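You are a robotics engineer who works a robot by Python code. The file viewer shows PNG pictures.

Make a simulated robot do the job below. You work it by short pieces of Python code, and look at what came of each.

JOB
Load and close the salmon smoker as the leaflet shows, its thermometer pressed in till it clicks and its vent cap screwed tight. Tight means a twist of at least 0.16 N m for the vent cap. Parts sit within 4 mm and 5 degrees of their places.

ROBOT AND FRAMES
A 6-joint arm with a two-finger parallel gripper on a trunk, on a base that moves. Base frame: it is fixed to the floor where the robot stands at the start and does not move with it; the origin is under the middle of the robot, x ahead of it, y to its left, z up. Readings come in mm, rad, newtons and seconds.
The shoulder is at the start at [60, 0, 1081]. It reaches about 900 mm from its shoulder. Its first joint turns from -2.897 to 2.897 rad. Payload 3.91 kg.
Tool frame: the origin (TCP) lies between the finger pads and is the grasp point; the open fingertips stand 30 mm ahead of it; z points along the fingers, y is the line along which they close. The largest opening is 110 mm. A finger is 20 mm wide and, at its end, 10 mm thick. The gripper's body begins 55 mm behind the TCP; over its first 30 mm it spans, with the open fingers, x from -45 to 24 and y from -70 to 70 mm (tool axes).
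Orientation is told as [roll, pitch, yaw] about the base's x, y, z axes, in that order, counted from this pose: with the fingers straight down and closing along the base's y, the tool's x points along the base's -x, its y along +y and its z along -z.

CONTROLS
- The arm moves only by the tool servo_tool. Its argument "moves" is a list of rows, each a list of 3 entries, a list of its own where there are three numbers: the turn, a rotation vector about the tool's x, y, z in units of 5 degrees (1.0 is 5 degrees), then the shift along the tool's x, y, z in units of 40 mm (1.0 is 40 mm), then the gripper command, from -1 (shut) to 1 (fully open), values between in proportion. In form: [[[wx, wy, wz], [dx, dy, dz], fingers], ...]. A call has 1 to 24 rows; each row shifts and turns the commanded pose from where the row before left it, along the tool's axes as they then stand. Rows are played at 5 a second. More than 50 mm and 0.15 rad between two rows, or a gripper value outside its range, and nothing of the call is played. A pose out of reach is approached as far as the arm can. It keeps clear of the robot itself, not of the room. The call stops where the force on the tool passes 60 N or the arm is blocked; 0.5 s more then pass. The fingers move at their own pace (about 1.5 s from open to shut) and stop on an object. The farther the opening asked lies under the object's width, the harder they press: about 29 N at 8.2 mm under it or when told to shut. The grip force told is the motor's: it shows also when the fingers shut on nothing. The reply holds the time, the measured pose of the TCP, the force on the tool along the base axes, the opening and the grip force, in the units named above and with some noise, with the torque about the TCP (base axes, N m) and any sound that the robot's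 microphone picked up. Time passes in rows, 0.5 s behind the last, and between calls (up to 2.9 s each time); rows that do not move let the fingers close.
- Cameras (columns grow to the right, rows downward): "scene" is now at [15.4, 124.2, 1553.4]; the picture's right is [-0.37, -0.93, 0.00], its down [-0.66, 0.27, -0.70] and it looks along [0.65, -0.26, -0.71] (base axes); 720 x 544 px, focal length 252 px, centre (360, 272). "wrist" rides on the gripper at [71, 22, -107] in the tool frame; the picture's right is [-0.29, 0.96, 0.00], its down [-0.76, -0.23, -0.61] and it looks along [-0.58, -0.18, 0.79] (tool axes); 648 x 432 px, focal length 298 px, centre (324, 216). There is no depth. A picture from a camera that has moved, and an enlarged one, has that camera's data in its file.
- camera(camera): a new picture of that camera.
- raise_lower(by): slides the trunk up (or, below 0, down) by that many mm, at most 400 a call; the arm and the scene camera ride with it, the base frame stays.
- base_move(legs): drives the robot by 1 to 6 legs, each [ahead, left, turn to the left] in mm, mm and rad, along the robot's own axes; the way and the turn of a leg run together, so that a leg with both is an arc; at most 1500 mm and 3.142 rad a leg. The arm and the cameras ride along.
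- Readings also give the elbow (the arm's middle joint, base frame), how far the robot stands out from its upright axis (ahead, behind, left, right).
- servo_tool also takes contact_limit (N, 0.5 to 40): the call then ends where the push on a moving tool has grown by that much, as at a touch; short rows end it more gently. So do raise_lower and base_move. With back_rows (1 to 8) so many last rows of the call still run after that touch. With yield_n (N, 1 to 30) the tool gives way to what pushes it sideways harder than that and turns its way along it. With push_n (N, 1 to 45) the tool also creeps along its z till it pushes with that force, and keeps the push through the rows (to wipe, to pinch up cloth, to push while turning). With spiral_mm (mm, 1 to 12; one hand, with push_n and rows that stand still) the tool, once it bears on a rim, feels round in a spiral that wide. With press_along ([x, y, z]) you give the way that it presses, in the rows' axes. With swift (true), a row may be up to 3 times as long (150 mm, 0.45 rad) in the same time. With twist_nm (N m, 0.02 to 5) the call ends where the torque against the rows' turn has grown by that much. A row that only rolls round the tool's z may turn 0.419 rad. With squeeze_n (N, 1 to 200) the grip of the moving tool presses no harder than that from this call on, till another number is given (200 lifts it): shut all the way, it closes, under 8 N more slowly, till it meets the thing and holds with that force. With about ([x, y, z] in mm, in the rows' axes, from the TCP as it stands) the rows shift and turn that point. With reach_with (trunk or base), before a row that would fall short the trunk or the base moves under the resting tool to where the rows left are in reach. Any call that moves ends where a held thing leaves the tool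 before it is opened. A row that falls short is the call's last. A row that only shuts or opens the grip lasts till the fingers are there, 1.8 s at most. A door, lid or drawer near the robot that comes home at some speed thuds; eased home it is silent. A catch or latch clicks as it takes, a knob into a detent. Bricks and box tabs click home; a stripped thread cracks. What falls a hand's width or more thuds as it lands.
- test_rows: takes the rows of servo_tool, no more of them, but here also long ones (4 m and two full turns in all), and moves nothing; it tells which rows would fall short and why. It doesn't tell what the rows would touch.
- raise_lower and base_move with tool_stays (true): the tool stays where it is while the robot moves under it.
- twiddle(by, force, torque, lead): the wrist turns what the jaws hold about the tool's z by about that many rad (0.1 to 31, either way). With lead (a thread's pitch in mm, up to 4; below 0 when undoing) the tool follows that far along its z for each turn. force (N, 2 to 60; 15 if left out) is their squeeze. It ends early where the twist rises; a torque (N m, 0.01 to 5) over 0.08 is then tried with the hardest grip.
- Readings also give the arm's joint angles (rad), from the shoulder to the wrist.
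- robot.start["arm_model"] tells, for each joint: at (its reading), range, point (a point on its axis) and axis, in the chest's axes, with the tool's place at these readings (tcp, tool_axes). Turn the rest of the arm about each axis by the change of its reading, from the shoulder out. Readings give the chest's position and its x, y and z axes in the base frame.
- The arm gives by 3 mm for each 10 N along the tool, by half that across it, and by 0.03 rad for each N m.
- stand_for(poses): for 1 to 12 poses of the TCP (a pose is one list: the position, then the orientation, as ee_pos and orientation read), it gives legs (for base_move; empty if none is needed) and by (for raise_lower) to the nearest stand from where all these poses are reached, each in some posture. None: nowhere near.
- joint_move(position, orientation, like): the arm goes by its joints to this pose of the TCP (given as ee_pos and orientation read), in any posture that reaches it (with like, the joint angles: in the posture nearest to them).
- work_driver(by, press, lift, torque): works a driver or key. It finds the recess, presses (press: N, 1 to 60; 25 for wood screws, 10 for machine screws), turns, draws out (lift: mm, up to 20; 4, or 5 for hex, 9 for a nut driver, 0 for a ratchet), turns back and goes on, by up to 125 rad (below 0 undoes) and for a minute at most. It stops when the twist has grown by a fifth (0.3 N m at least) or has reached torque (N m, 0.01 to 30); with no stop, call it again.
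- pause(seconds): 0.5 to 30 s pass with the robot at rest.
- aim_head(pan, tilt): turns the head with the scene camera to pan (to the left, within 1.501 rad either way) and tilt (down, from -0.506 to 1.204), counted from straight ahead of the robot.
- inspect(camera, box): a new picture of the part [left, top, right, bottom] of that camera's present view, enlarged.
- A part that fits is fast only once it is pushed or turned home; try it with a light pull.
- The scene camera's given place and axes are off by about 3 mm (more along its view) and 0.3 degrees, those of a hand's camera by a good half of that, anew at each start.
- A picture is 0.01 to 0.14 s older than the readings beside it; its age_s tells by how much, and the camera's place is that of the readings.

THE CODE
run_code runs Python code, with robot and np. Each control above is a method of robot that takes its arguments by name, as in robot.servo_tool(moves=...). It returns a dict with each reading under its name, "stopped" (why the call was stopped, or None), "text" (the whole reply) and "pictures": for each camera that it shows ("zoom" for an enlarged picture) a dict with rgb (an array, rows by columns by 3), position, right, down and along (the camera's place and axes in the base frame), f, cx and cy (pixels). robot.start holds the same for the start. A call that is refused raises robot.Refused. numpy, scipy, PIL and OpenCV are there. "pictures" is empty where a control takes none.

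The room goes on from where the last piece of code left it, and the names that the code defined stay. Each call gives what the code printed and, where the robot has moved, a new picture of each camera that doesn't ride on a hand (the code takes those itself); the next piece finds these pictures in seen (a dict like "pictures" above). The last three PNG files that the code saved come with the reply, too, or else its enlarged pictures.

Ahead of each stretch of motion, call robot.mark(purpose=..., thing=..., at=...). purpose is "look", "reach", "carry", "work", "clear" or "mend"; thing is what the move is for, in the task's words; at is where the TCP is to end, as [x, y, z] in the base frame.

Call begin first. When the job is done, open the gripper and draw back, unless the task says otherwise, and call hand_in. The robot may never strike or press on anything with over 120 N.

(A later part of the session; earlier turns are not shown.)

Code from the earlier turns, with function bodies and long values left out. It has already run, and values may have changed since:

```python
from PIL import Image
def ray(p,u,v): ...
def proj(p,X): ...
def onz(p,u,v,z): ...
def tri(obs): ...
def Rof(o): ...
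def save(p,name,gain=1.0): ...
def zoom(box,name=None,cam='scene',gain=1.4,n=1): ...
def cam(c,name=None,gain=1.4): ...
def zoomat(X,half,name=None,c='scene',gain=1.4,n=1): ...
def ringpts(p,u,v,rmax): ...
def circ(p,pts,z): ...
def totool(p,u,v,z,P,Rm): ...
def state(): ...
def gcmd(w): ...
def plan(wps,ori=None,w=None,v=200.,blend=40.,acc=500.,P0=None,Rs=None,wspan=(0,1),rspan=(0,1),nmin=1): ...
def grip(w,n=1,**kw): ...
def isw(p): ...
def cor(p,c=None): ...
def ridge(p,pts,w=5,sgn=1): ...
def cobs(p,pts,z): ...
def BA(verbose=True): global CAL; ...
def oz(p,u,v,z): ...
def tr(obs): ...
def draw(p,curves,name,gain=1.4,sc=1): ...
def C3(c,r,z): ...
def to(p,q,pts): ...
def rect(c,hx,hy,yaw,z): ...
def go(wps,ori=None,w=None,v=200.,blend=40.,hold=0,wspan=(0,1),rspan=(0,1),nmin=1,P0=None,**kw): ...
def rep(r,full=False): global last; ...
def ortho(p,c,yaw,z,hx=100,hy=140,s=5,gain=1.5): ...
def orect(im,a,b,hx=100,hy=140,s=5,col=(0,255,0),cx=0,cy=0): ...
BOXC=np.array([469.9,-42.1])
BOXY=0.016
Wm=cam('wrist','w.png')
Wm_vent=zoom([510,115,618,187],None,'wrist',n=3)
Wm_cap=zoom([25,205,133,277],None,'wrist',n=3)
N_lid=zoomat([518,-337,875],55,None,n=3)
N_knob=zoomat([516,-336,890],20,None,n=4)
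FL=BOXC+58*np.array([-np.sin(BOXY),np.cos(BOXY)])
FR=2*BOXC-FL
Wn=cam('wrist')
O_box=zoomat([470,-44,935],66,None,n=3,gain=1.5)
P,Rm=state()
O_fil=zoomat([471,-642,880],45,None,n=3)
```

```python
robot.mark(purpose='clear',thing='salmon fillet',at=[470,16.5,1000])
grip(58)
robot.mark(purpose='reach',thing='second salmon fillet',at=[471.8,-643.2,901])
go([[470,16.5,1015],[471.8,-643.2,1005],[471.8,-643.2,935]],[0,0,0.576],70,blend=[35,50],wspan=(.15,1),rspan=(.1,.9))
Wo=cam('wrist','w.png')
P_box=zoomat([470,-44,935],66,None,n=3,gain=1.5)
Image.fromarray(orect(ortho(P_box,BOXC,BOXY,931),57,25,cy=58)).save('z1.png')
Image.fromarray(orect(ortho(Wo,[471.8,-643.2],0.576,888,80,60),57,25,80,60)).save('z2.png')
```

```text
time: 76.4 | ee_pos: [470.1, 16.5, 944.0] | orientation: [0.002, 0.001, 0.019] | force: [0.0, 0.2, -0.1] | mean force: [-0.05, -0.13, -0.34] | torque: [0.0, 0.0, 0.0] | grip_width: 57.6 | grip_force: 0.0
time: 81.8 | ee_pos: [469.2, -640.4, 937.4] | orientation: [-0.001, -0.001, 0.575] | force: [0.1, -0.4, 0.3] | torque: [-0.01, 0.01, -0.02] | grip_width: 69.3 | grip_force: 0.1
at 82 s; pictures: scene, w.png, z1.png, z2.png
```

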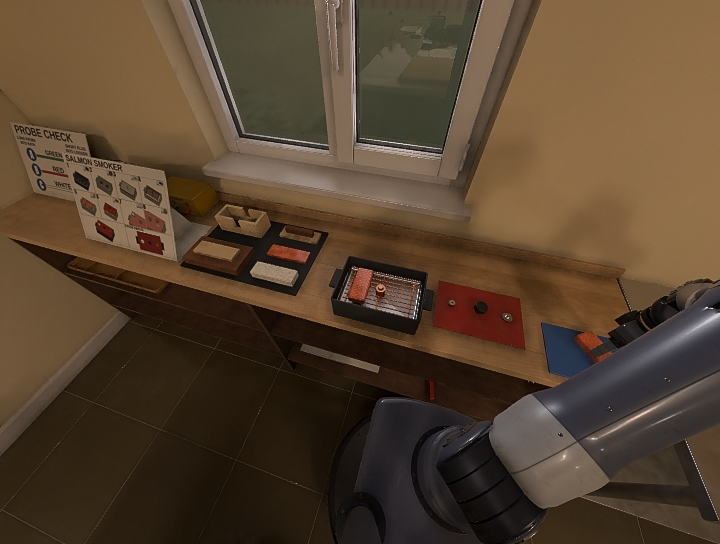

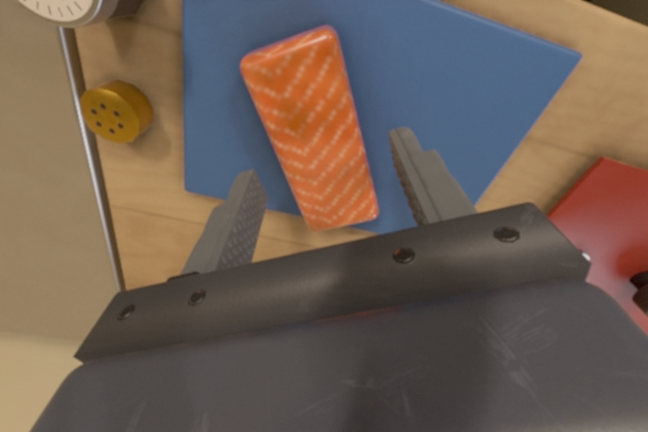

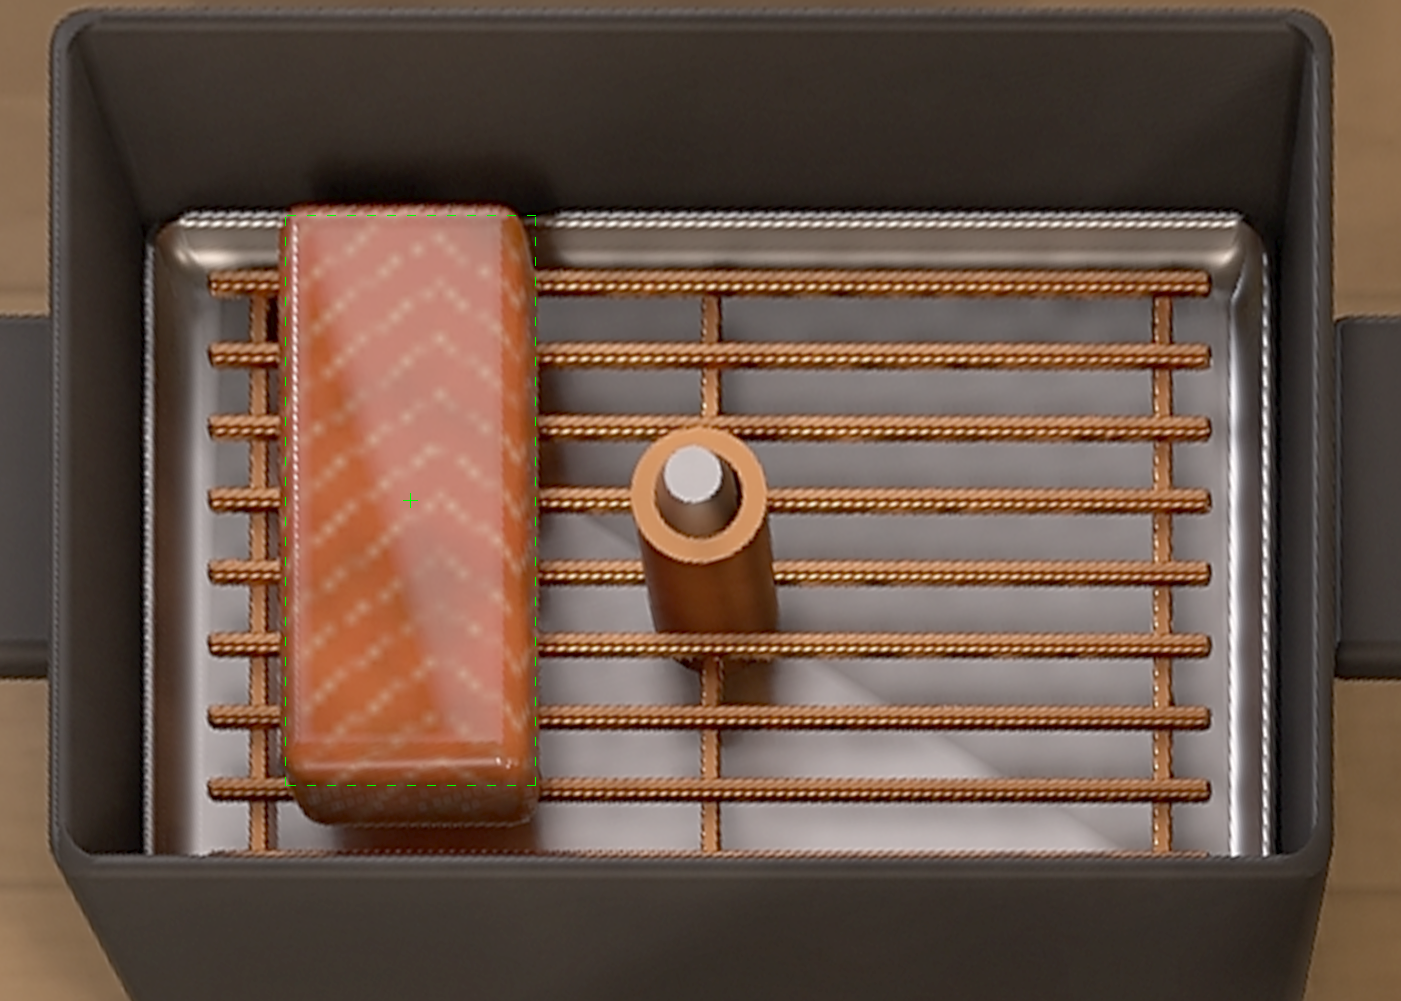

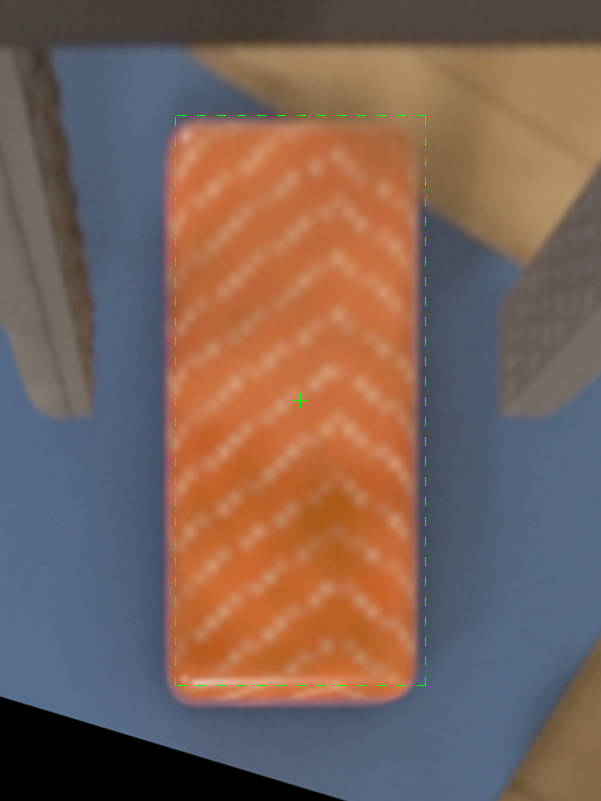

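```python
Wo_cap=zoom([62,75,170,147],None,'wrist',n=3);Wo_th=zoom([0,0,162,108],None,'wrist',n=3)
go([[469.6,-642.6,925],[469.6,-642.6,901]],[0,0,0.576],v=100,blend=5)
grip(0,squeeze_n=12)
robot.mark(purpose='carry',thing='second salmon fillet',at=[470.8,-100,944])
go([[469.6,-642.6,1015],[470.6,-100,1015],[470.6,-100,956]],[0,0,BOXY],blend=[55,28],rspan=(.1,.85))
Wp=cam('wrist','w.png')
Q_box=zoomat([470,-44,935],66,'z1.png',n=3,gain=1.5)
P,Rm=state()
Image.fromarray(np.hstack([orect(ortho(p,FR,BOXY,P[2]-13,80,60),57,25,80,60) for p in(Wp,Q_box)])).save('z2.png')
```

```text
time: 82.9 | ee_pos: [470.1, -644.7, 898.6] | orientation: [-0.001, -0.001, 0.575] | force: [0.2, 0.1, -0.2] | torque: [0.02, 0.0, 0.02] | grip_width: 69.3 | grip_force: 0.0
time: 84.6 | ee_pos: [471.2, -645.0, 899.4] | orientation: [0.002, 0.0, 0.574] | force: [1.4, -1.0, 1.4] | mean force: [-0.09, -0.18, 0.29] | torque: [-0.02, 0.03, -0.02] | grip_width: 48.6 | grip_force: 10.3
time: 89.6 | ee_pos: [470.2, -100.2, 956.6] | orientation: [0.001, 0.004, 0.016] | force: [0.6, -0.7, -1.8] | torque: [-0.01, 0.01, 0.02] | grip_width: 48.6 | grip_force: 10.3
at 90 s; pictures: scene, w.png, z1.png, z2.png
```

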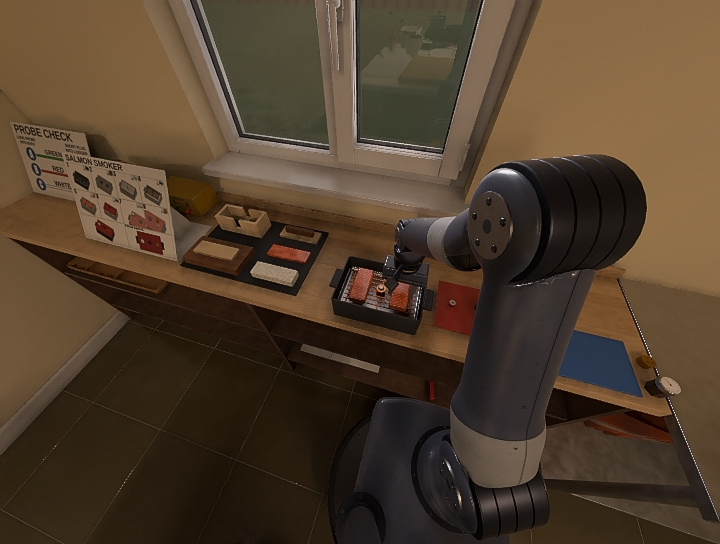

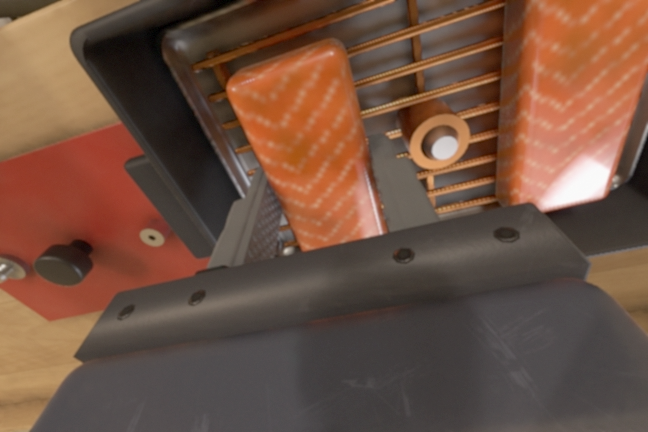

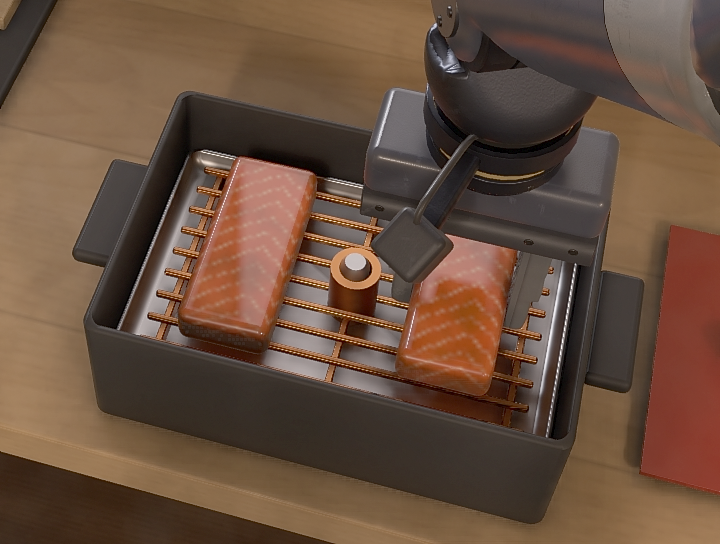

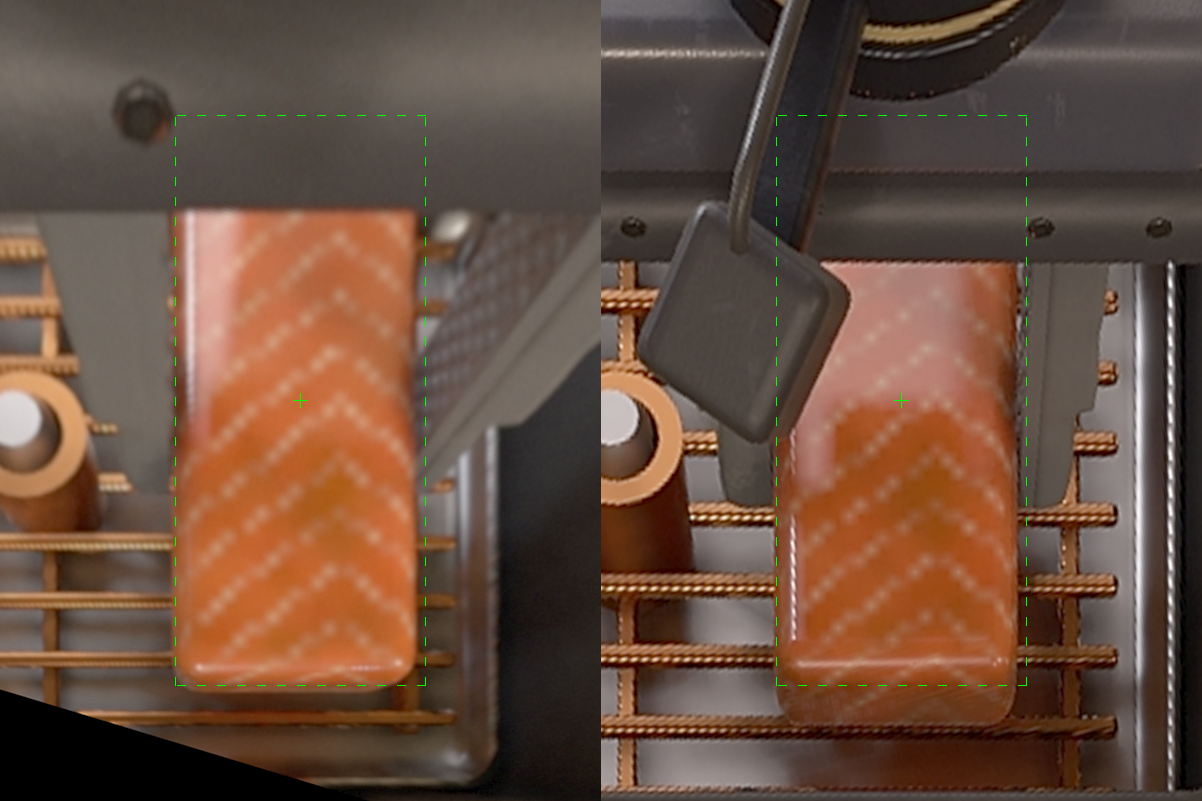

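```python
go([[469.9,-101.3,953],[469.9,-101.3,938]],None,v=20,blend=1,contact_limit=4)
Q_box=zoomat([470,-44,935],66,None,n=3,gain=1.5)
Image.fromarray(orect(orect(ortho(Q_box,BOXC,BOXY,931),57,25,cy=58),57,25,cy=-58)).save('z1.png')
Image.fromarray(orect(ortho(N_lid,[516.3,-336],0.011,869.5),85,125)).save('z2.png')
save(N_knob,'z3.png',1.8)
```

```text
time: 91.2 | ee_pos: [470.1, -101.1, 942.9] | orientation: [0.001, 0.004, 0.014] | force: [1.1, 0.2, -1.5] | torque: [-0.01, 0.01, 0.0] | grip_width: 48.6 | grip_force: 9.9 | stopped in row 5: the force on the tool changed by as much as was asked; the commanded pose now lies on the row's line, as far along as the tool got
at 91 s; pictures: scene, z1.png, z2.png, z3.png
```

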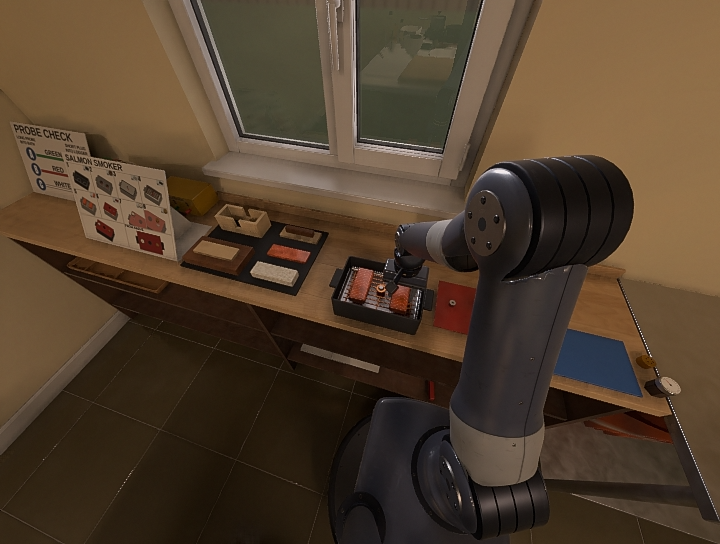

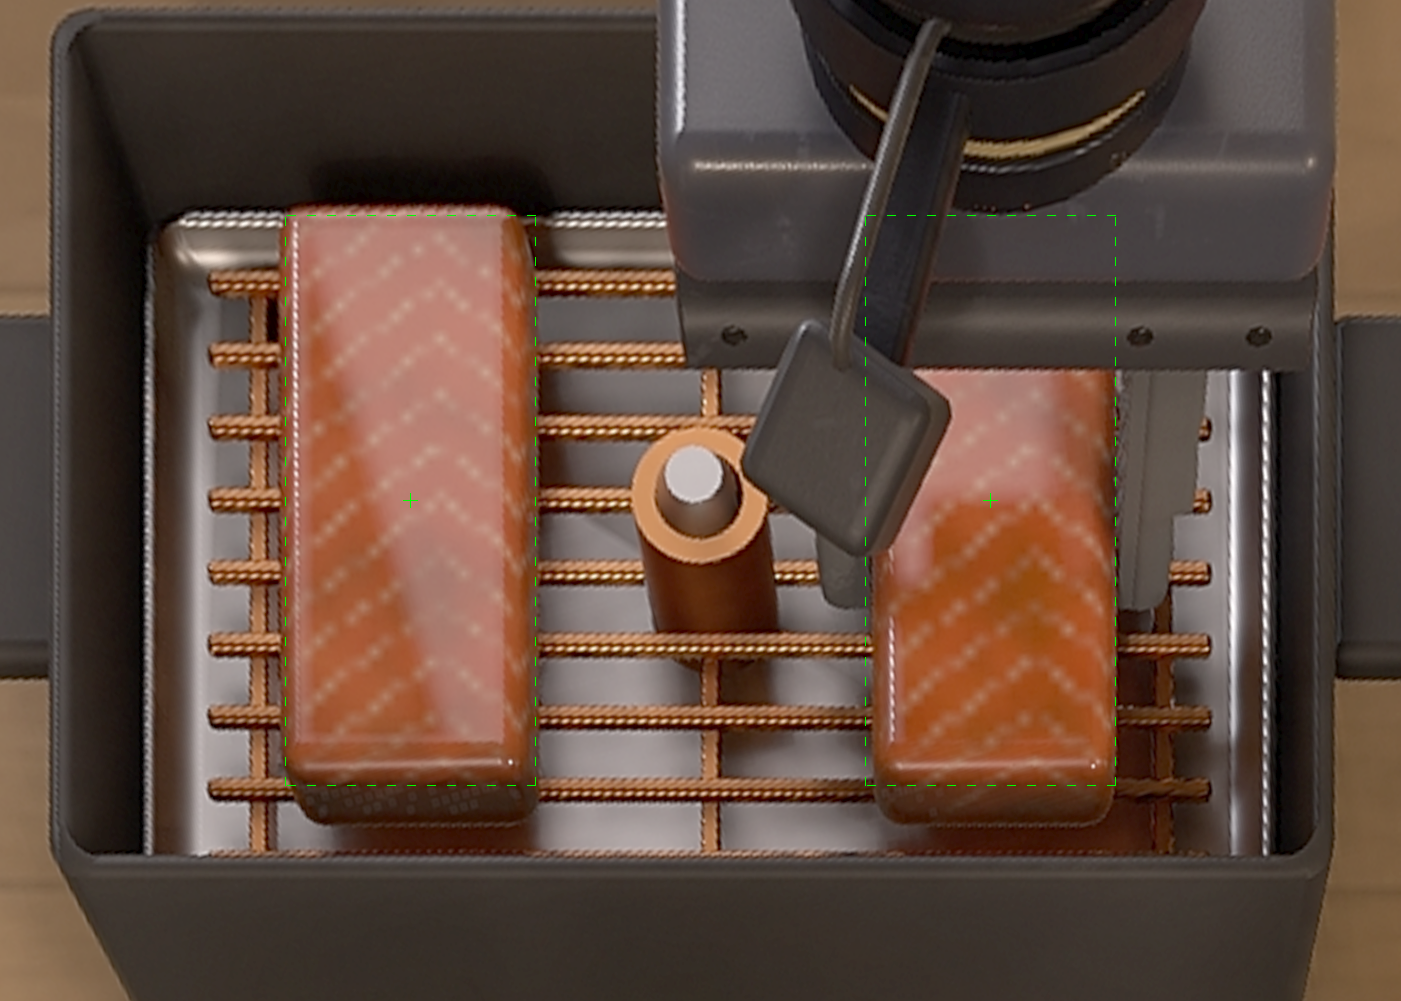

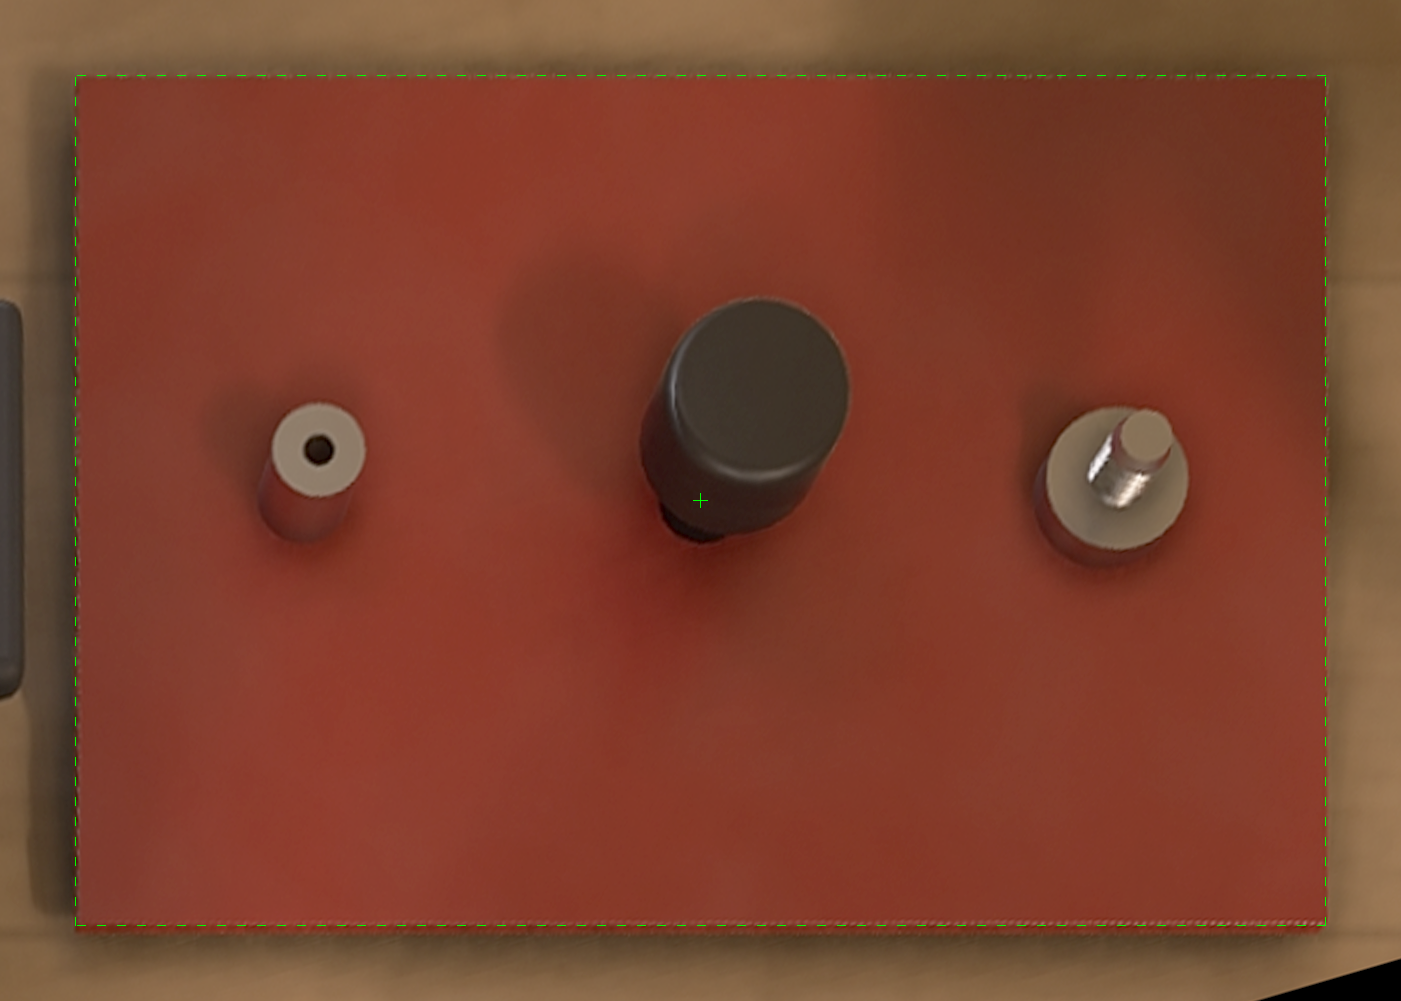

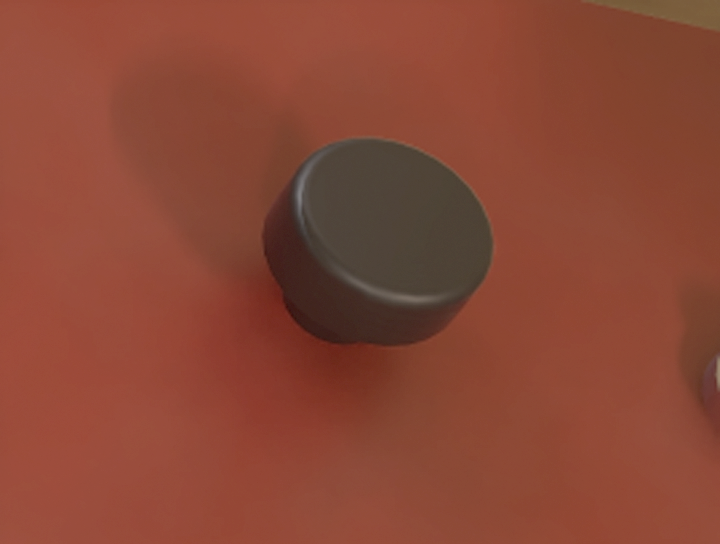

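```python
robot.mark(purpose='clear',thing='second salmon fillet',at=[470,-101,1000])
grip(58)
robot.mark(purpose='reach',thing='lid',at=[516.3,-336,906])
go([[470,-101,1012],[516.3,-336,1008],[516.3,-336,942]],[0,0,0.011],58,blend=[30,40])
Wq=cam('wrist','w.png')
R_box=zoomat([470,-44,935],66,None,n=3,gain=1.5)
Image.fromarray(orect(orect(ortho(R_box,BOXC,BOXY,932),57,25,cy=58),57,25,cy=-58)).save('z1.png')
Wq_c=zoom([255,90,400,200],None,'wrist',n=2)
draw(Wq_c,[C3([516.3,-336],17.3,900)],'z2.png',gain=1.8)
```

```text
time: 91.8 | ee_pos: [470.3, -100.7, 942.8] | orientation: [-0.001, 0.004, 0.014] | force: [-0.5, 0.2, 0.0] | mean force: [-0.19, -0.24, -0.13] | torque: [0.03, 0.0, -0.01] | grip_width: 57.4 | grip_force: 0.1
time: 94.4 | ee_pos: [517.4, -339.0, 942.4] | orientation: [0.001, -0.004, 0.013] | force: [0.3, -0.5, -0.2] | torque: [-0.02, 0.04, 0.0] | grip_width: 57.4 | grip_force: 0.0
at 94 s; pictures: scene, w.png, z1.png, z2.png
```

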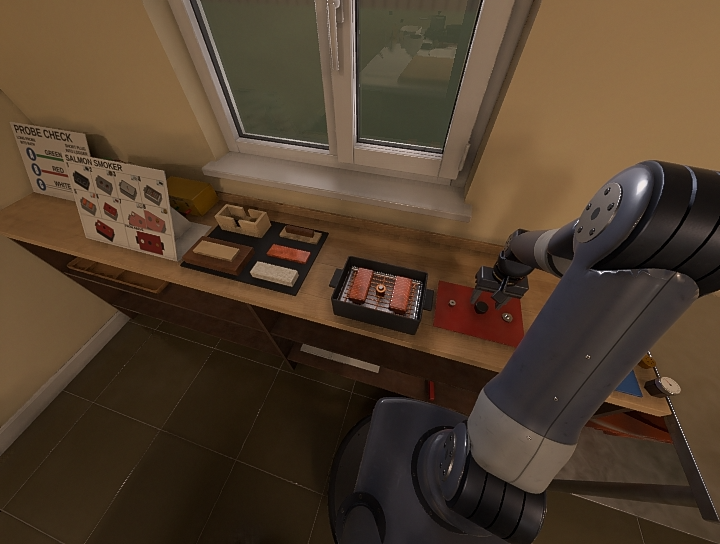

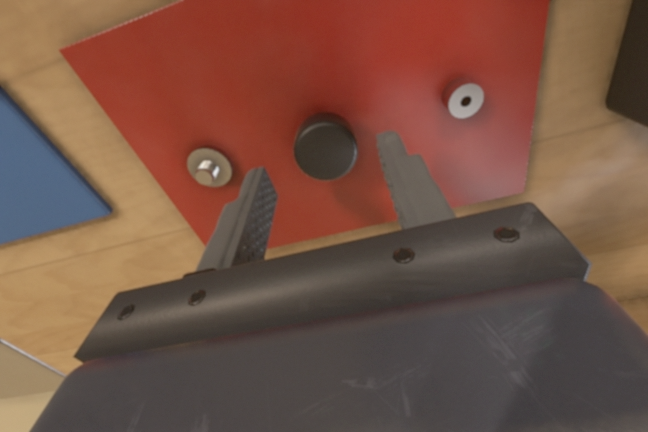

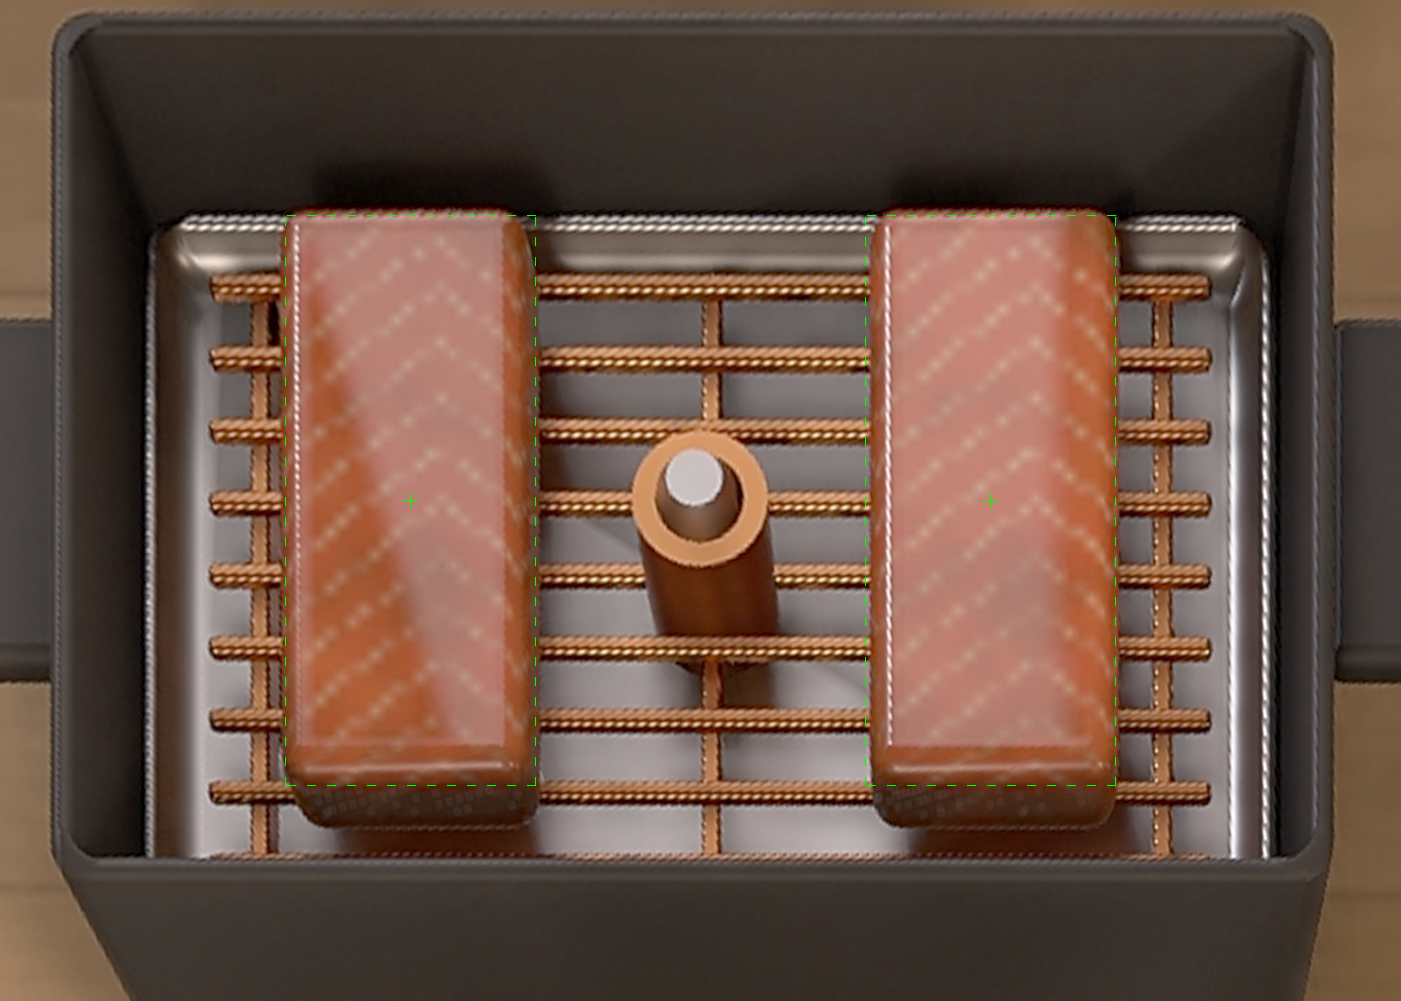

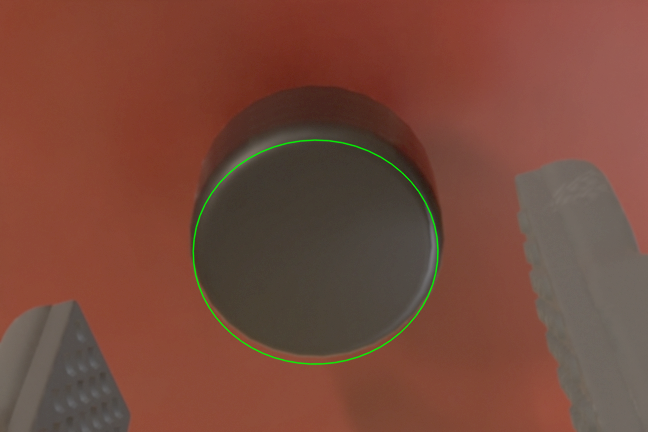

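```python
Wq_s=zoom([412,62,520,134],'z2.png','wrist',n=3);Wq_v=zoom([155,132,263,204],None,'wrist',n=3)
Image.fromarray(np.hstack([Wq_s['rgb'],Wq_v['rgb'],Wm_vent['rgb']])).save('z2.png')
go([[515.6,-335.7,932],[515.6,-335.7,906]],[0,0,0.011],v=100,blend=5)
grip(0,squeeze_n=200);Lid_pose=state()
robot.mark(purpose='carry',thing='lid',at=[470,-42,986])
go([[515.6,-335.7,1035],[470,-42,1035],[470,-42,1006]],[0,0,BOXY],blend=[22,25],v=170)
Wr=cam('wrist','w.png')
S_box=zoomat([470,-44,935],66,None,n=3,gain=1.5)
P,Rm=state();zl=P[2]-(Lid_pose[0][2]-869.5);print(zl)
Image.fromarray(orect(ortho(S_box,BOXC,BOXY,zl),85,125)).save('z1.png')
```

```text
time: 95.4 | ee_pos: [515.3, -333.3, 906.8] | orientation: [-0.002, 0.001, 0.01] | force: [-0.7, -0.3, 0.0] | torque: [-0.01, -0.04, -0.03] | grip_width: 57.4 | grip_force: 0.0
time: 96.6 | ee_pos: [515.1, -333.6, 907.0] | orientation: [-0.002, 0.001, 0.01] | force: [0.4, -0.6, 1.7] | mean force: [0.36, -0.36, 0.67] | torque: [0.0, -0.04, -0.02] | grip_width: 35.5 | grip_force: 29.5
time: 100.8 | ee_pos: [469.7, -41.3, 1007.2] | orientation: [-0.004, 0.001, 0.012] | force: [0.8, -0.1, -6.7] | torque: [0.0, 0.01, -0.01] | grip_width: 35.5 | grip_force: 29.4
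969.7
at 101 s; pictures: scene, z2.png, w.png, z1.png
```

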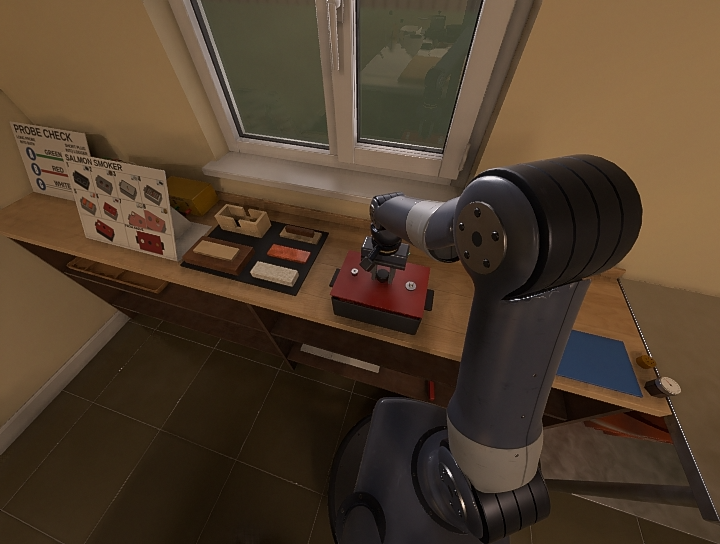

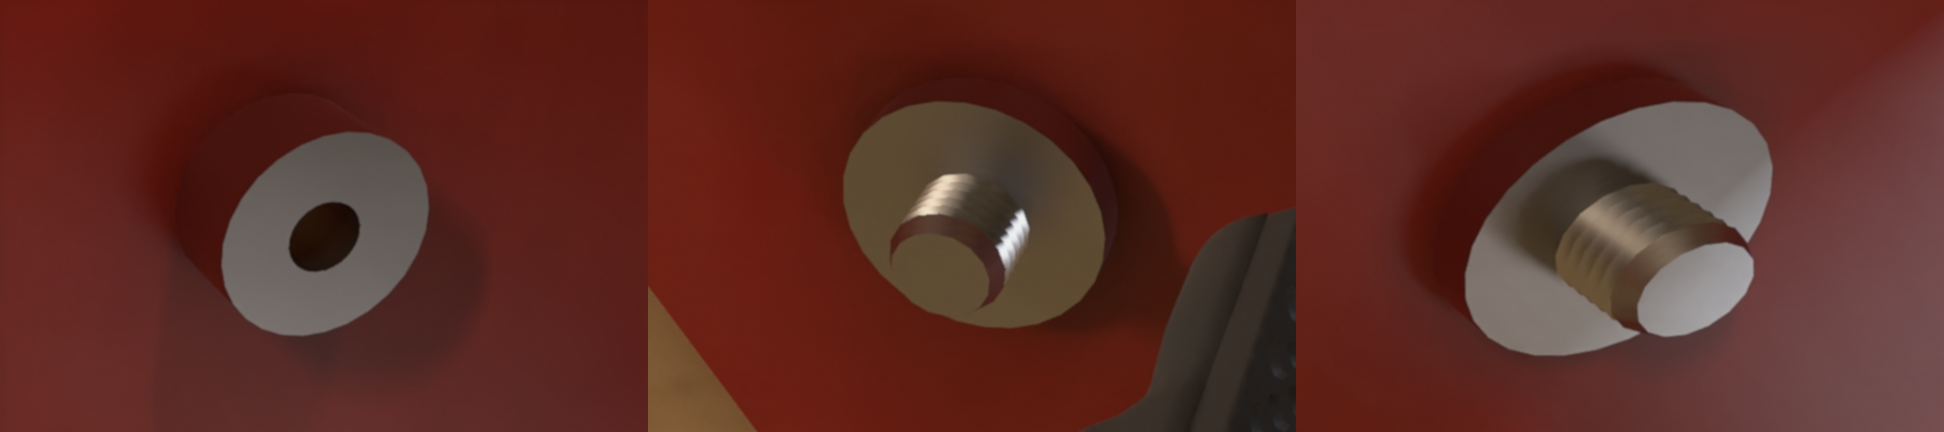

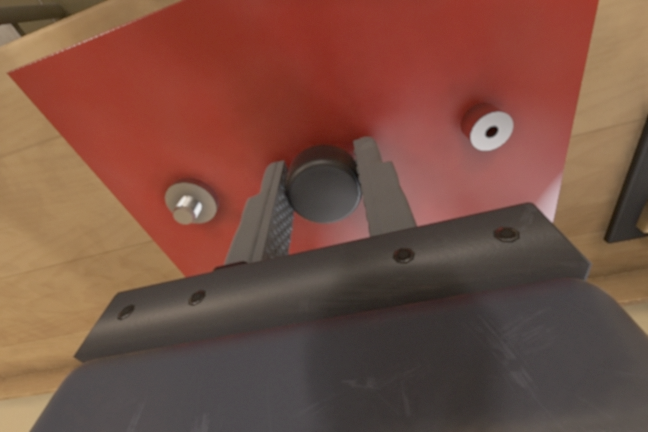

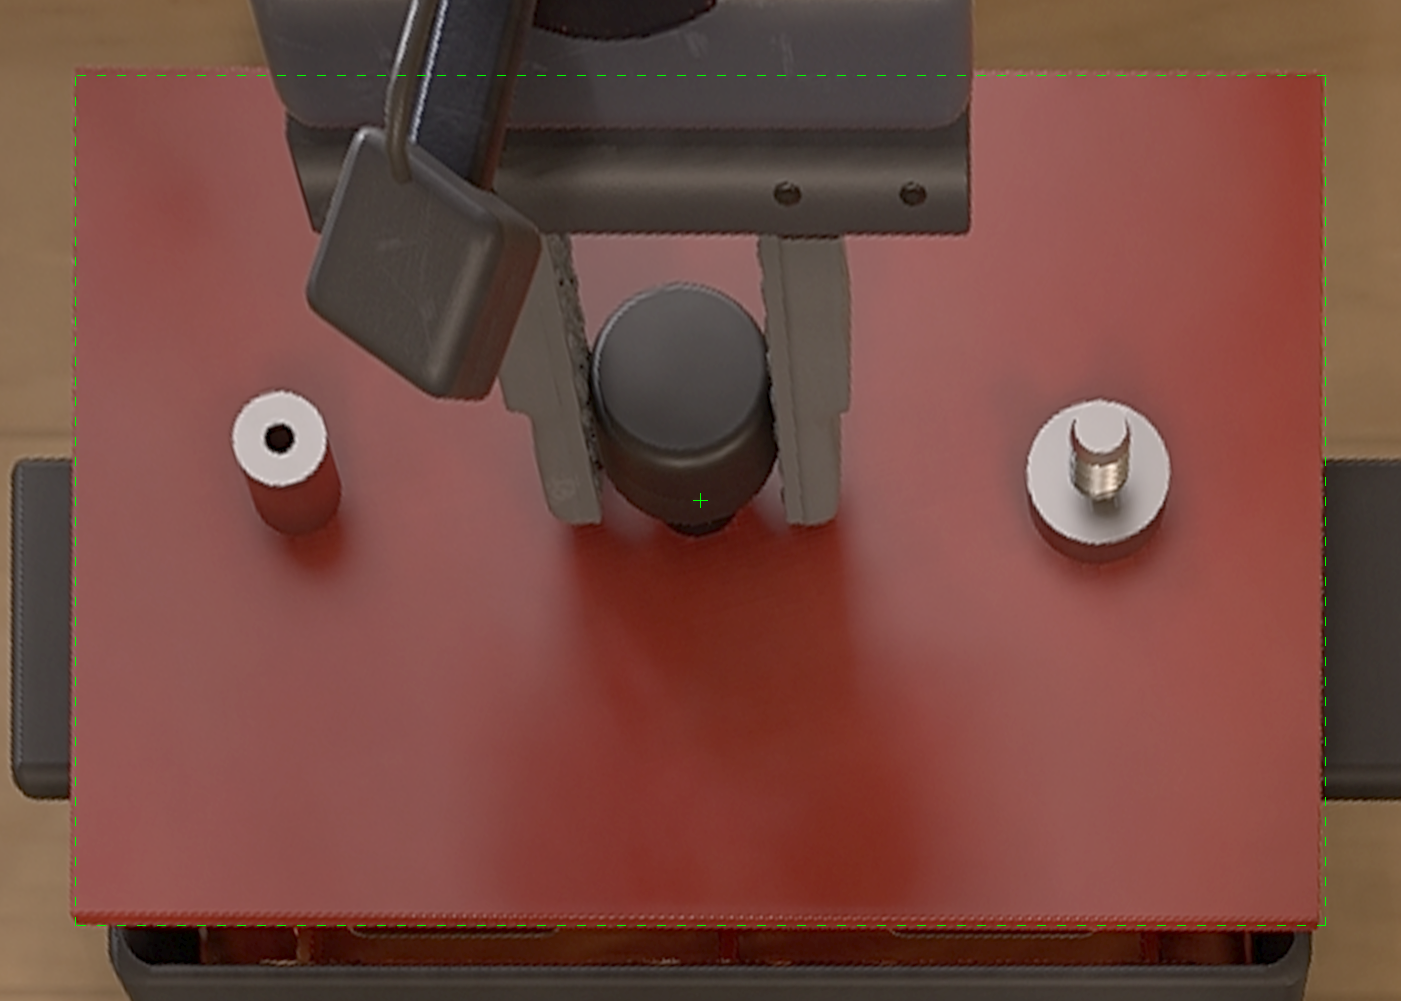

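```python
go([[468.7,-41.9,1004],[468.7,-41.9,981]],[0,0,0.018],v=20,blend=1,contact_limit=11,rspan=(0,.2))
Wr=cam('wrist','w.png')
S_box=zoomat([470,-44,935],66,'z2.png',n=3,gain=1.5)
P,Rm=state();zl=P[2]-(Lid_pose[0][2]-869.5);print(zl)
Image.fromarray(orect(ortho(S_box,BOXC,BOXY,zl),85,125)).save('z1.png')
```

```text
time: 102.7 | ee_pos: [468.9, -42.3, 991.0] | orientation: [-0.005, -0.001, 0.019] | force: [1.2, 0.7, -4.4] | torque: [0.04, 0.0, 0.0] | grip_width: 35.5 | grip_force: 29.0 | stopped in row 7: the force on the tool changed by as much as was asked; the commanded pose now lies on the row's line, as far along as the tool got
953.5
at 103 s; pictures: scene, w.png, z2.png, z1.png
```

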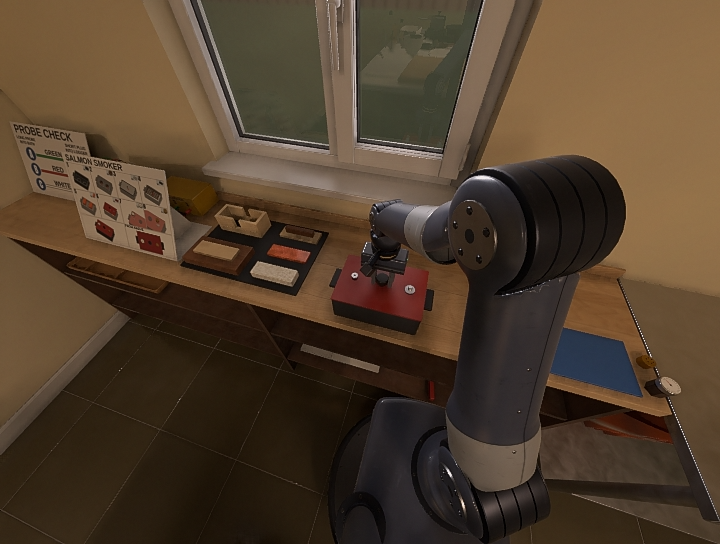

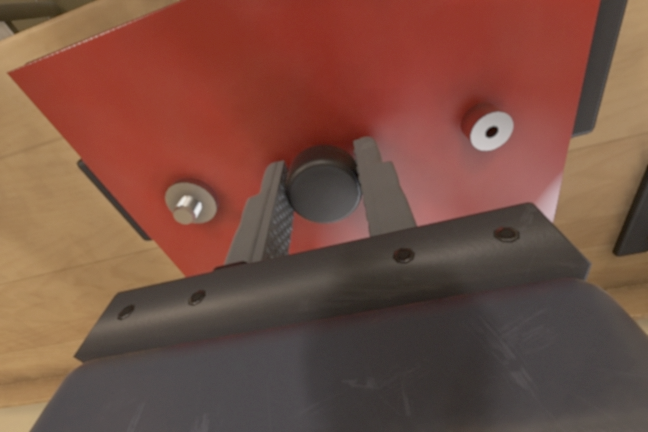

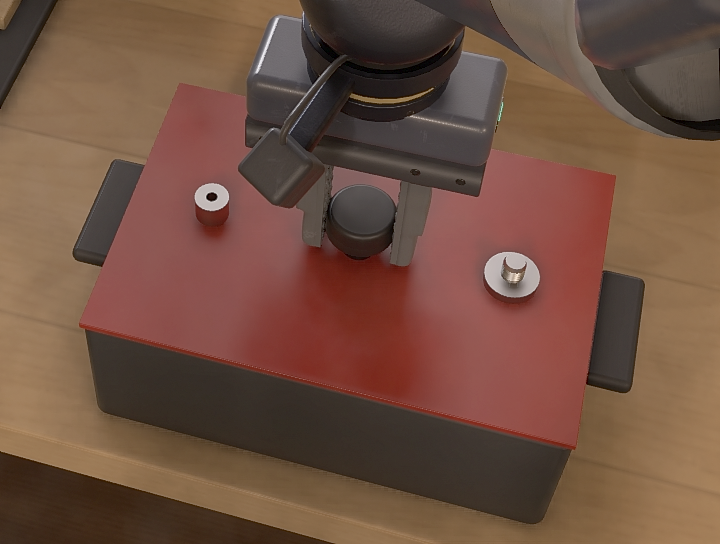

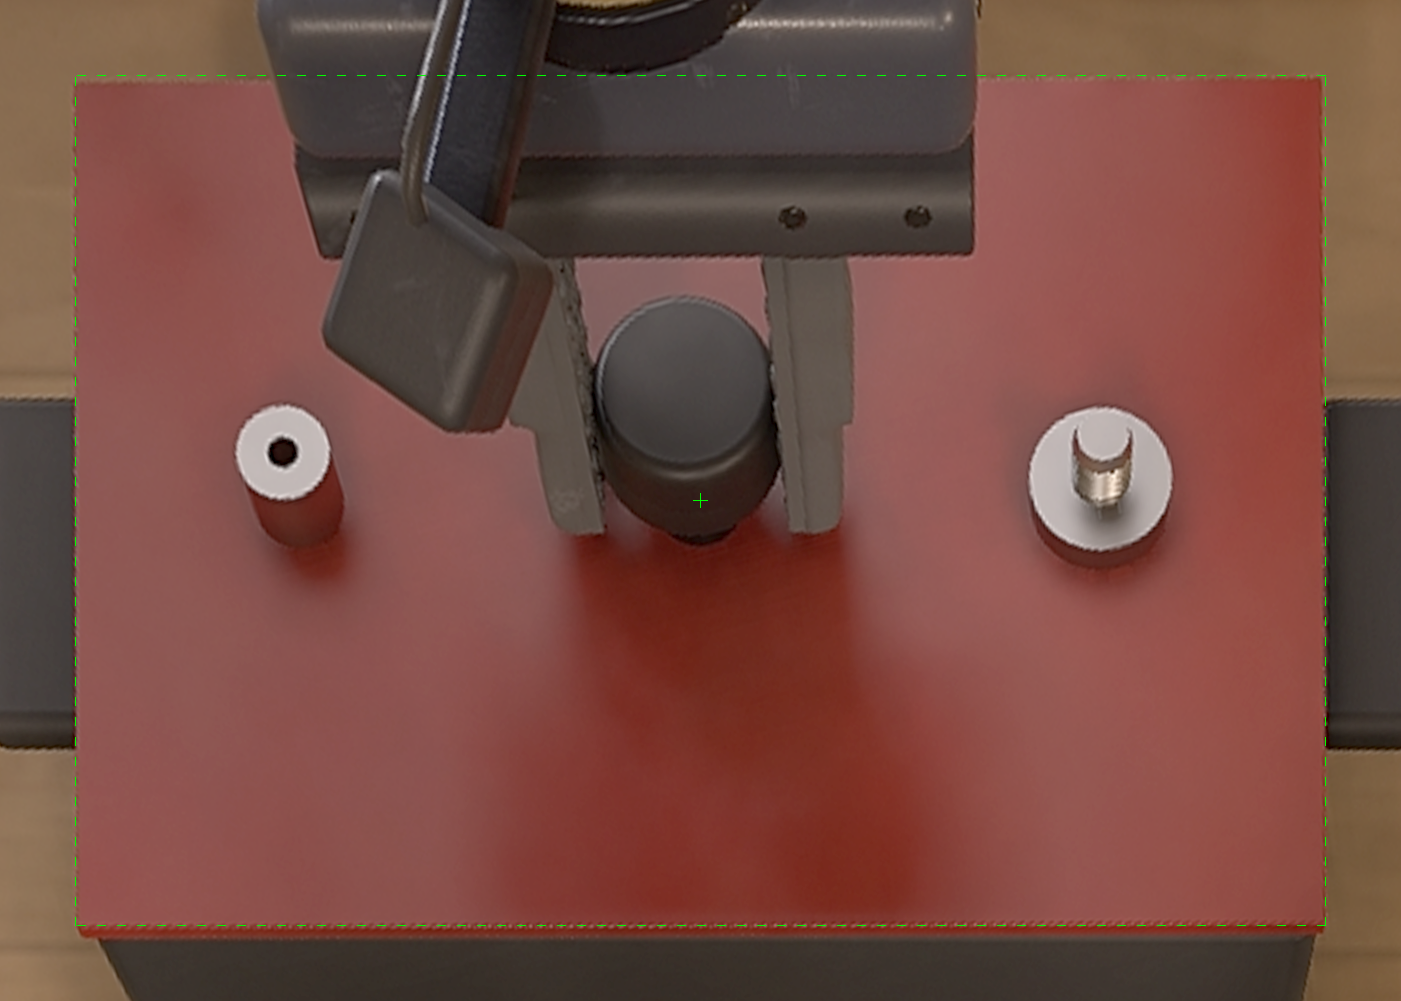

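```python
robot.mark(purpose='work',thing='lid',at=[469,-42,988])
rep(robot.servo_tool(moves=[[[0,0,0],[0,0,0],-1]]*5,push_n=14))
S_box=zoomat([470,-44,935],66,'z2.png',n=3,gain=1.5)
S_c=zoomat([386,-165,947],14,'z1.png',n=3,gain=1.8)
```

```text
time: 103.8 | ee_pos: [468.9, -42.3, 991.0] | orientation: [-0.005, -0.001, 0.019] | force: [-1.0, 0.0, 8.2] | mean force: [-0.62, 0.34, 5.78] | torque: [-0.03, 0.04, 0.01] | grip_width: 35.5 | grip_force: 29.2
at 104 s; pictures: scene, z2.png, z1.png
```

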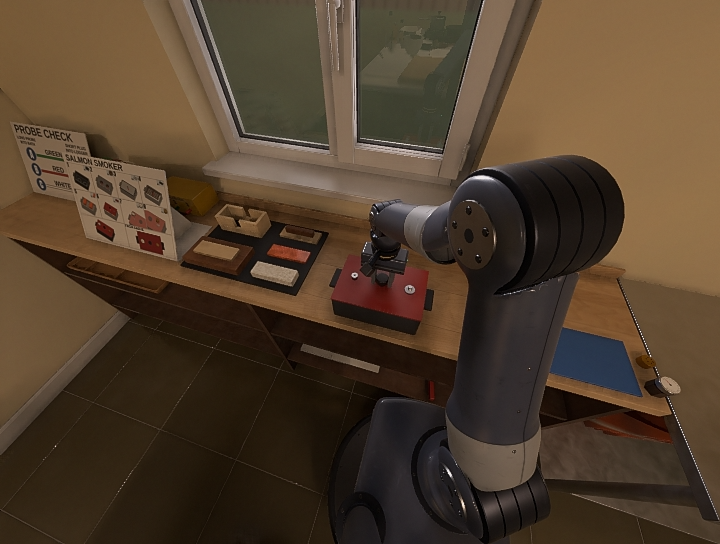

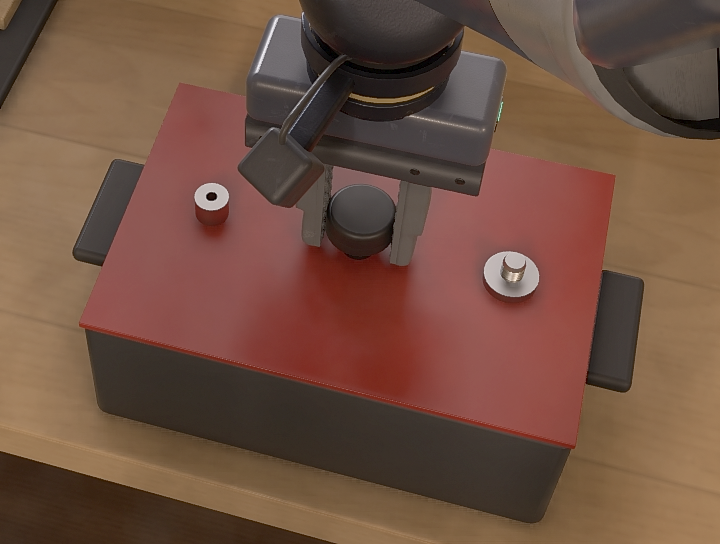

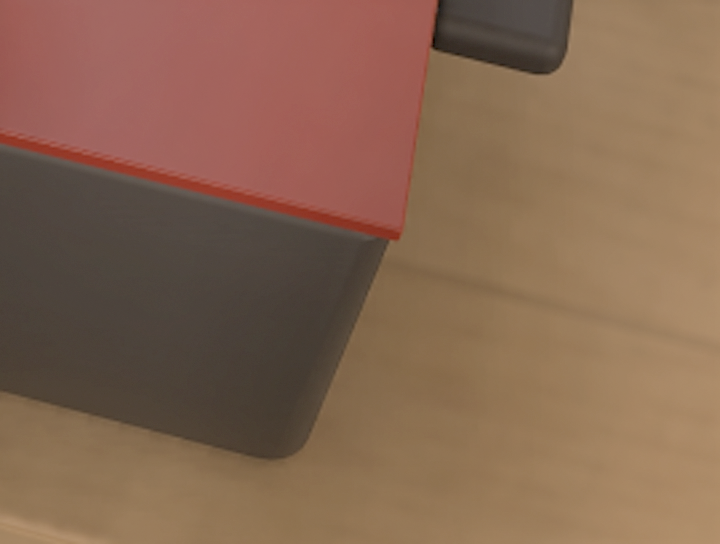

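```python
def Kof(p): return np.array([[p['f'],0,p['cx']],[0,p['f'],p['cy']],[0,0,1]])
LF9=zoom([128,222,172,255],'z1.png',n=6,gain=1.6)
T_th=zoomat([440,-765,890],34,'z2.png',n=4,gain=1.6)
Image.fromarray(np.clip(np.hstack([Wo_cap['rgb'],Wo_th['rgb'],Wm_cap['rgb']])*1.5,0,255).astype(np.uint8)).save('z3.png')
Wr_s=zoom([437,95,545,167],None,'wrist',n=3);Wr_v=zoom([135,170,243,242],None,'wrist',n=3);Wr_pose=state()
```

```text
at 104 s; pictures: z1.png, z2.png, z3.png
```

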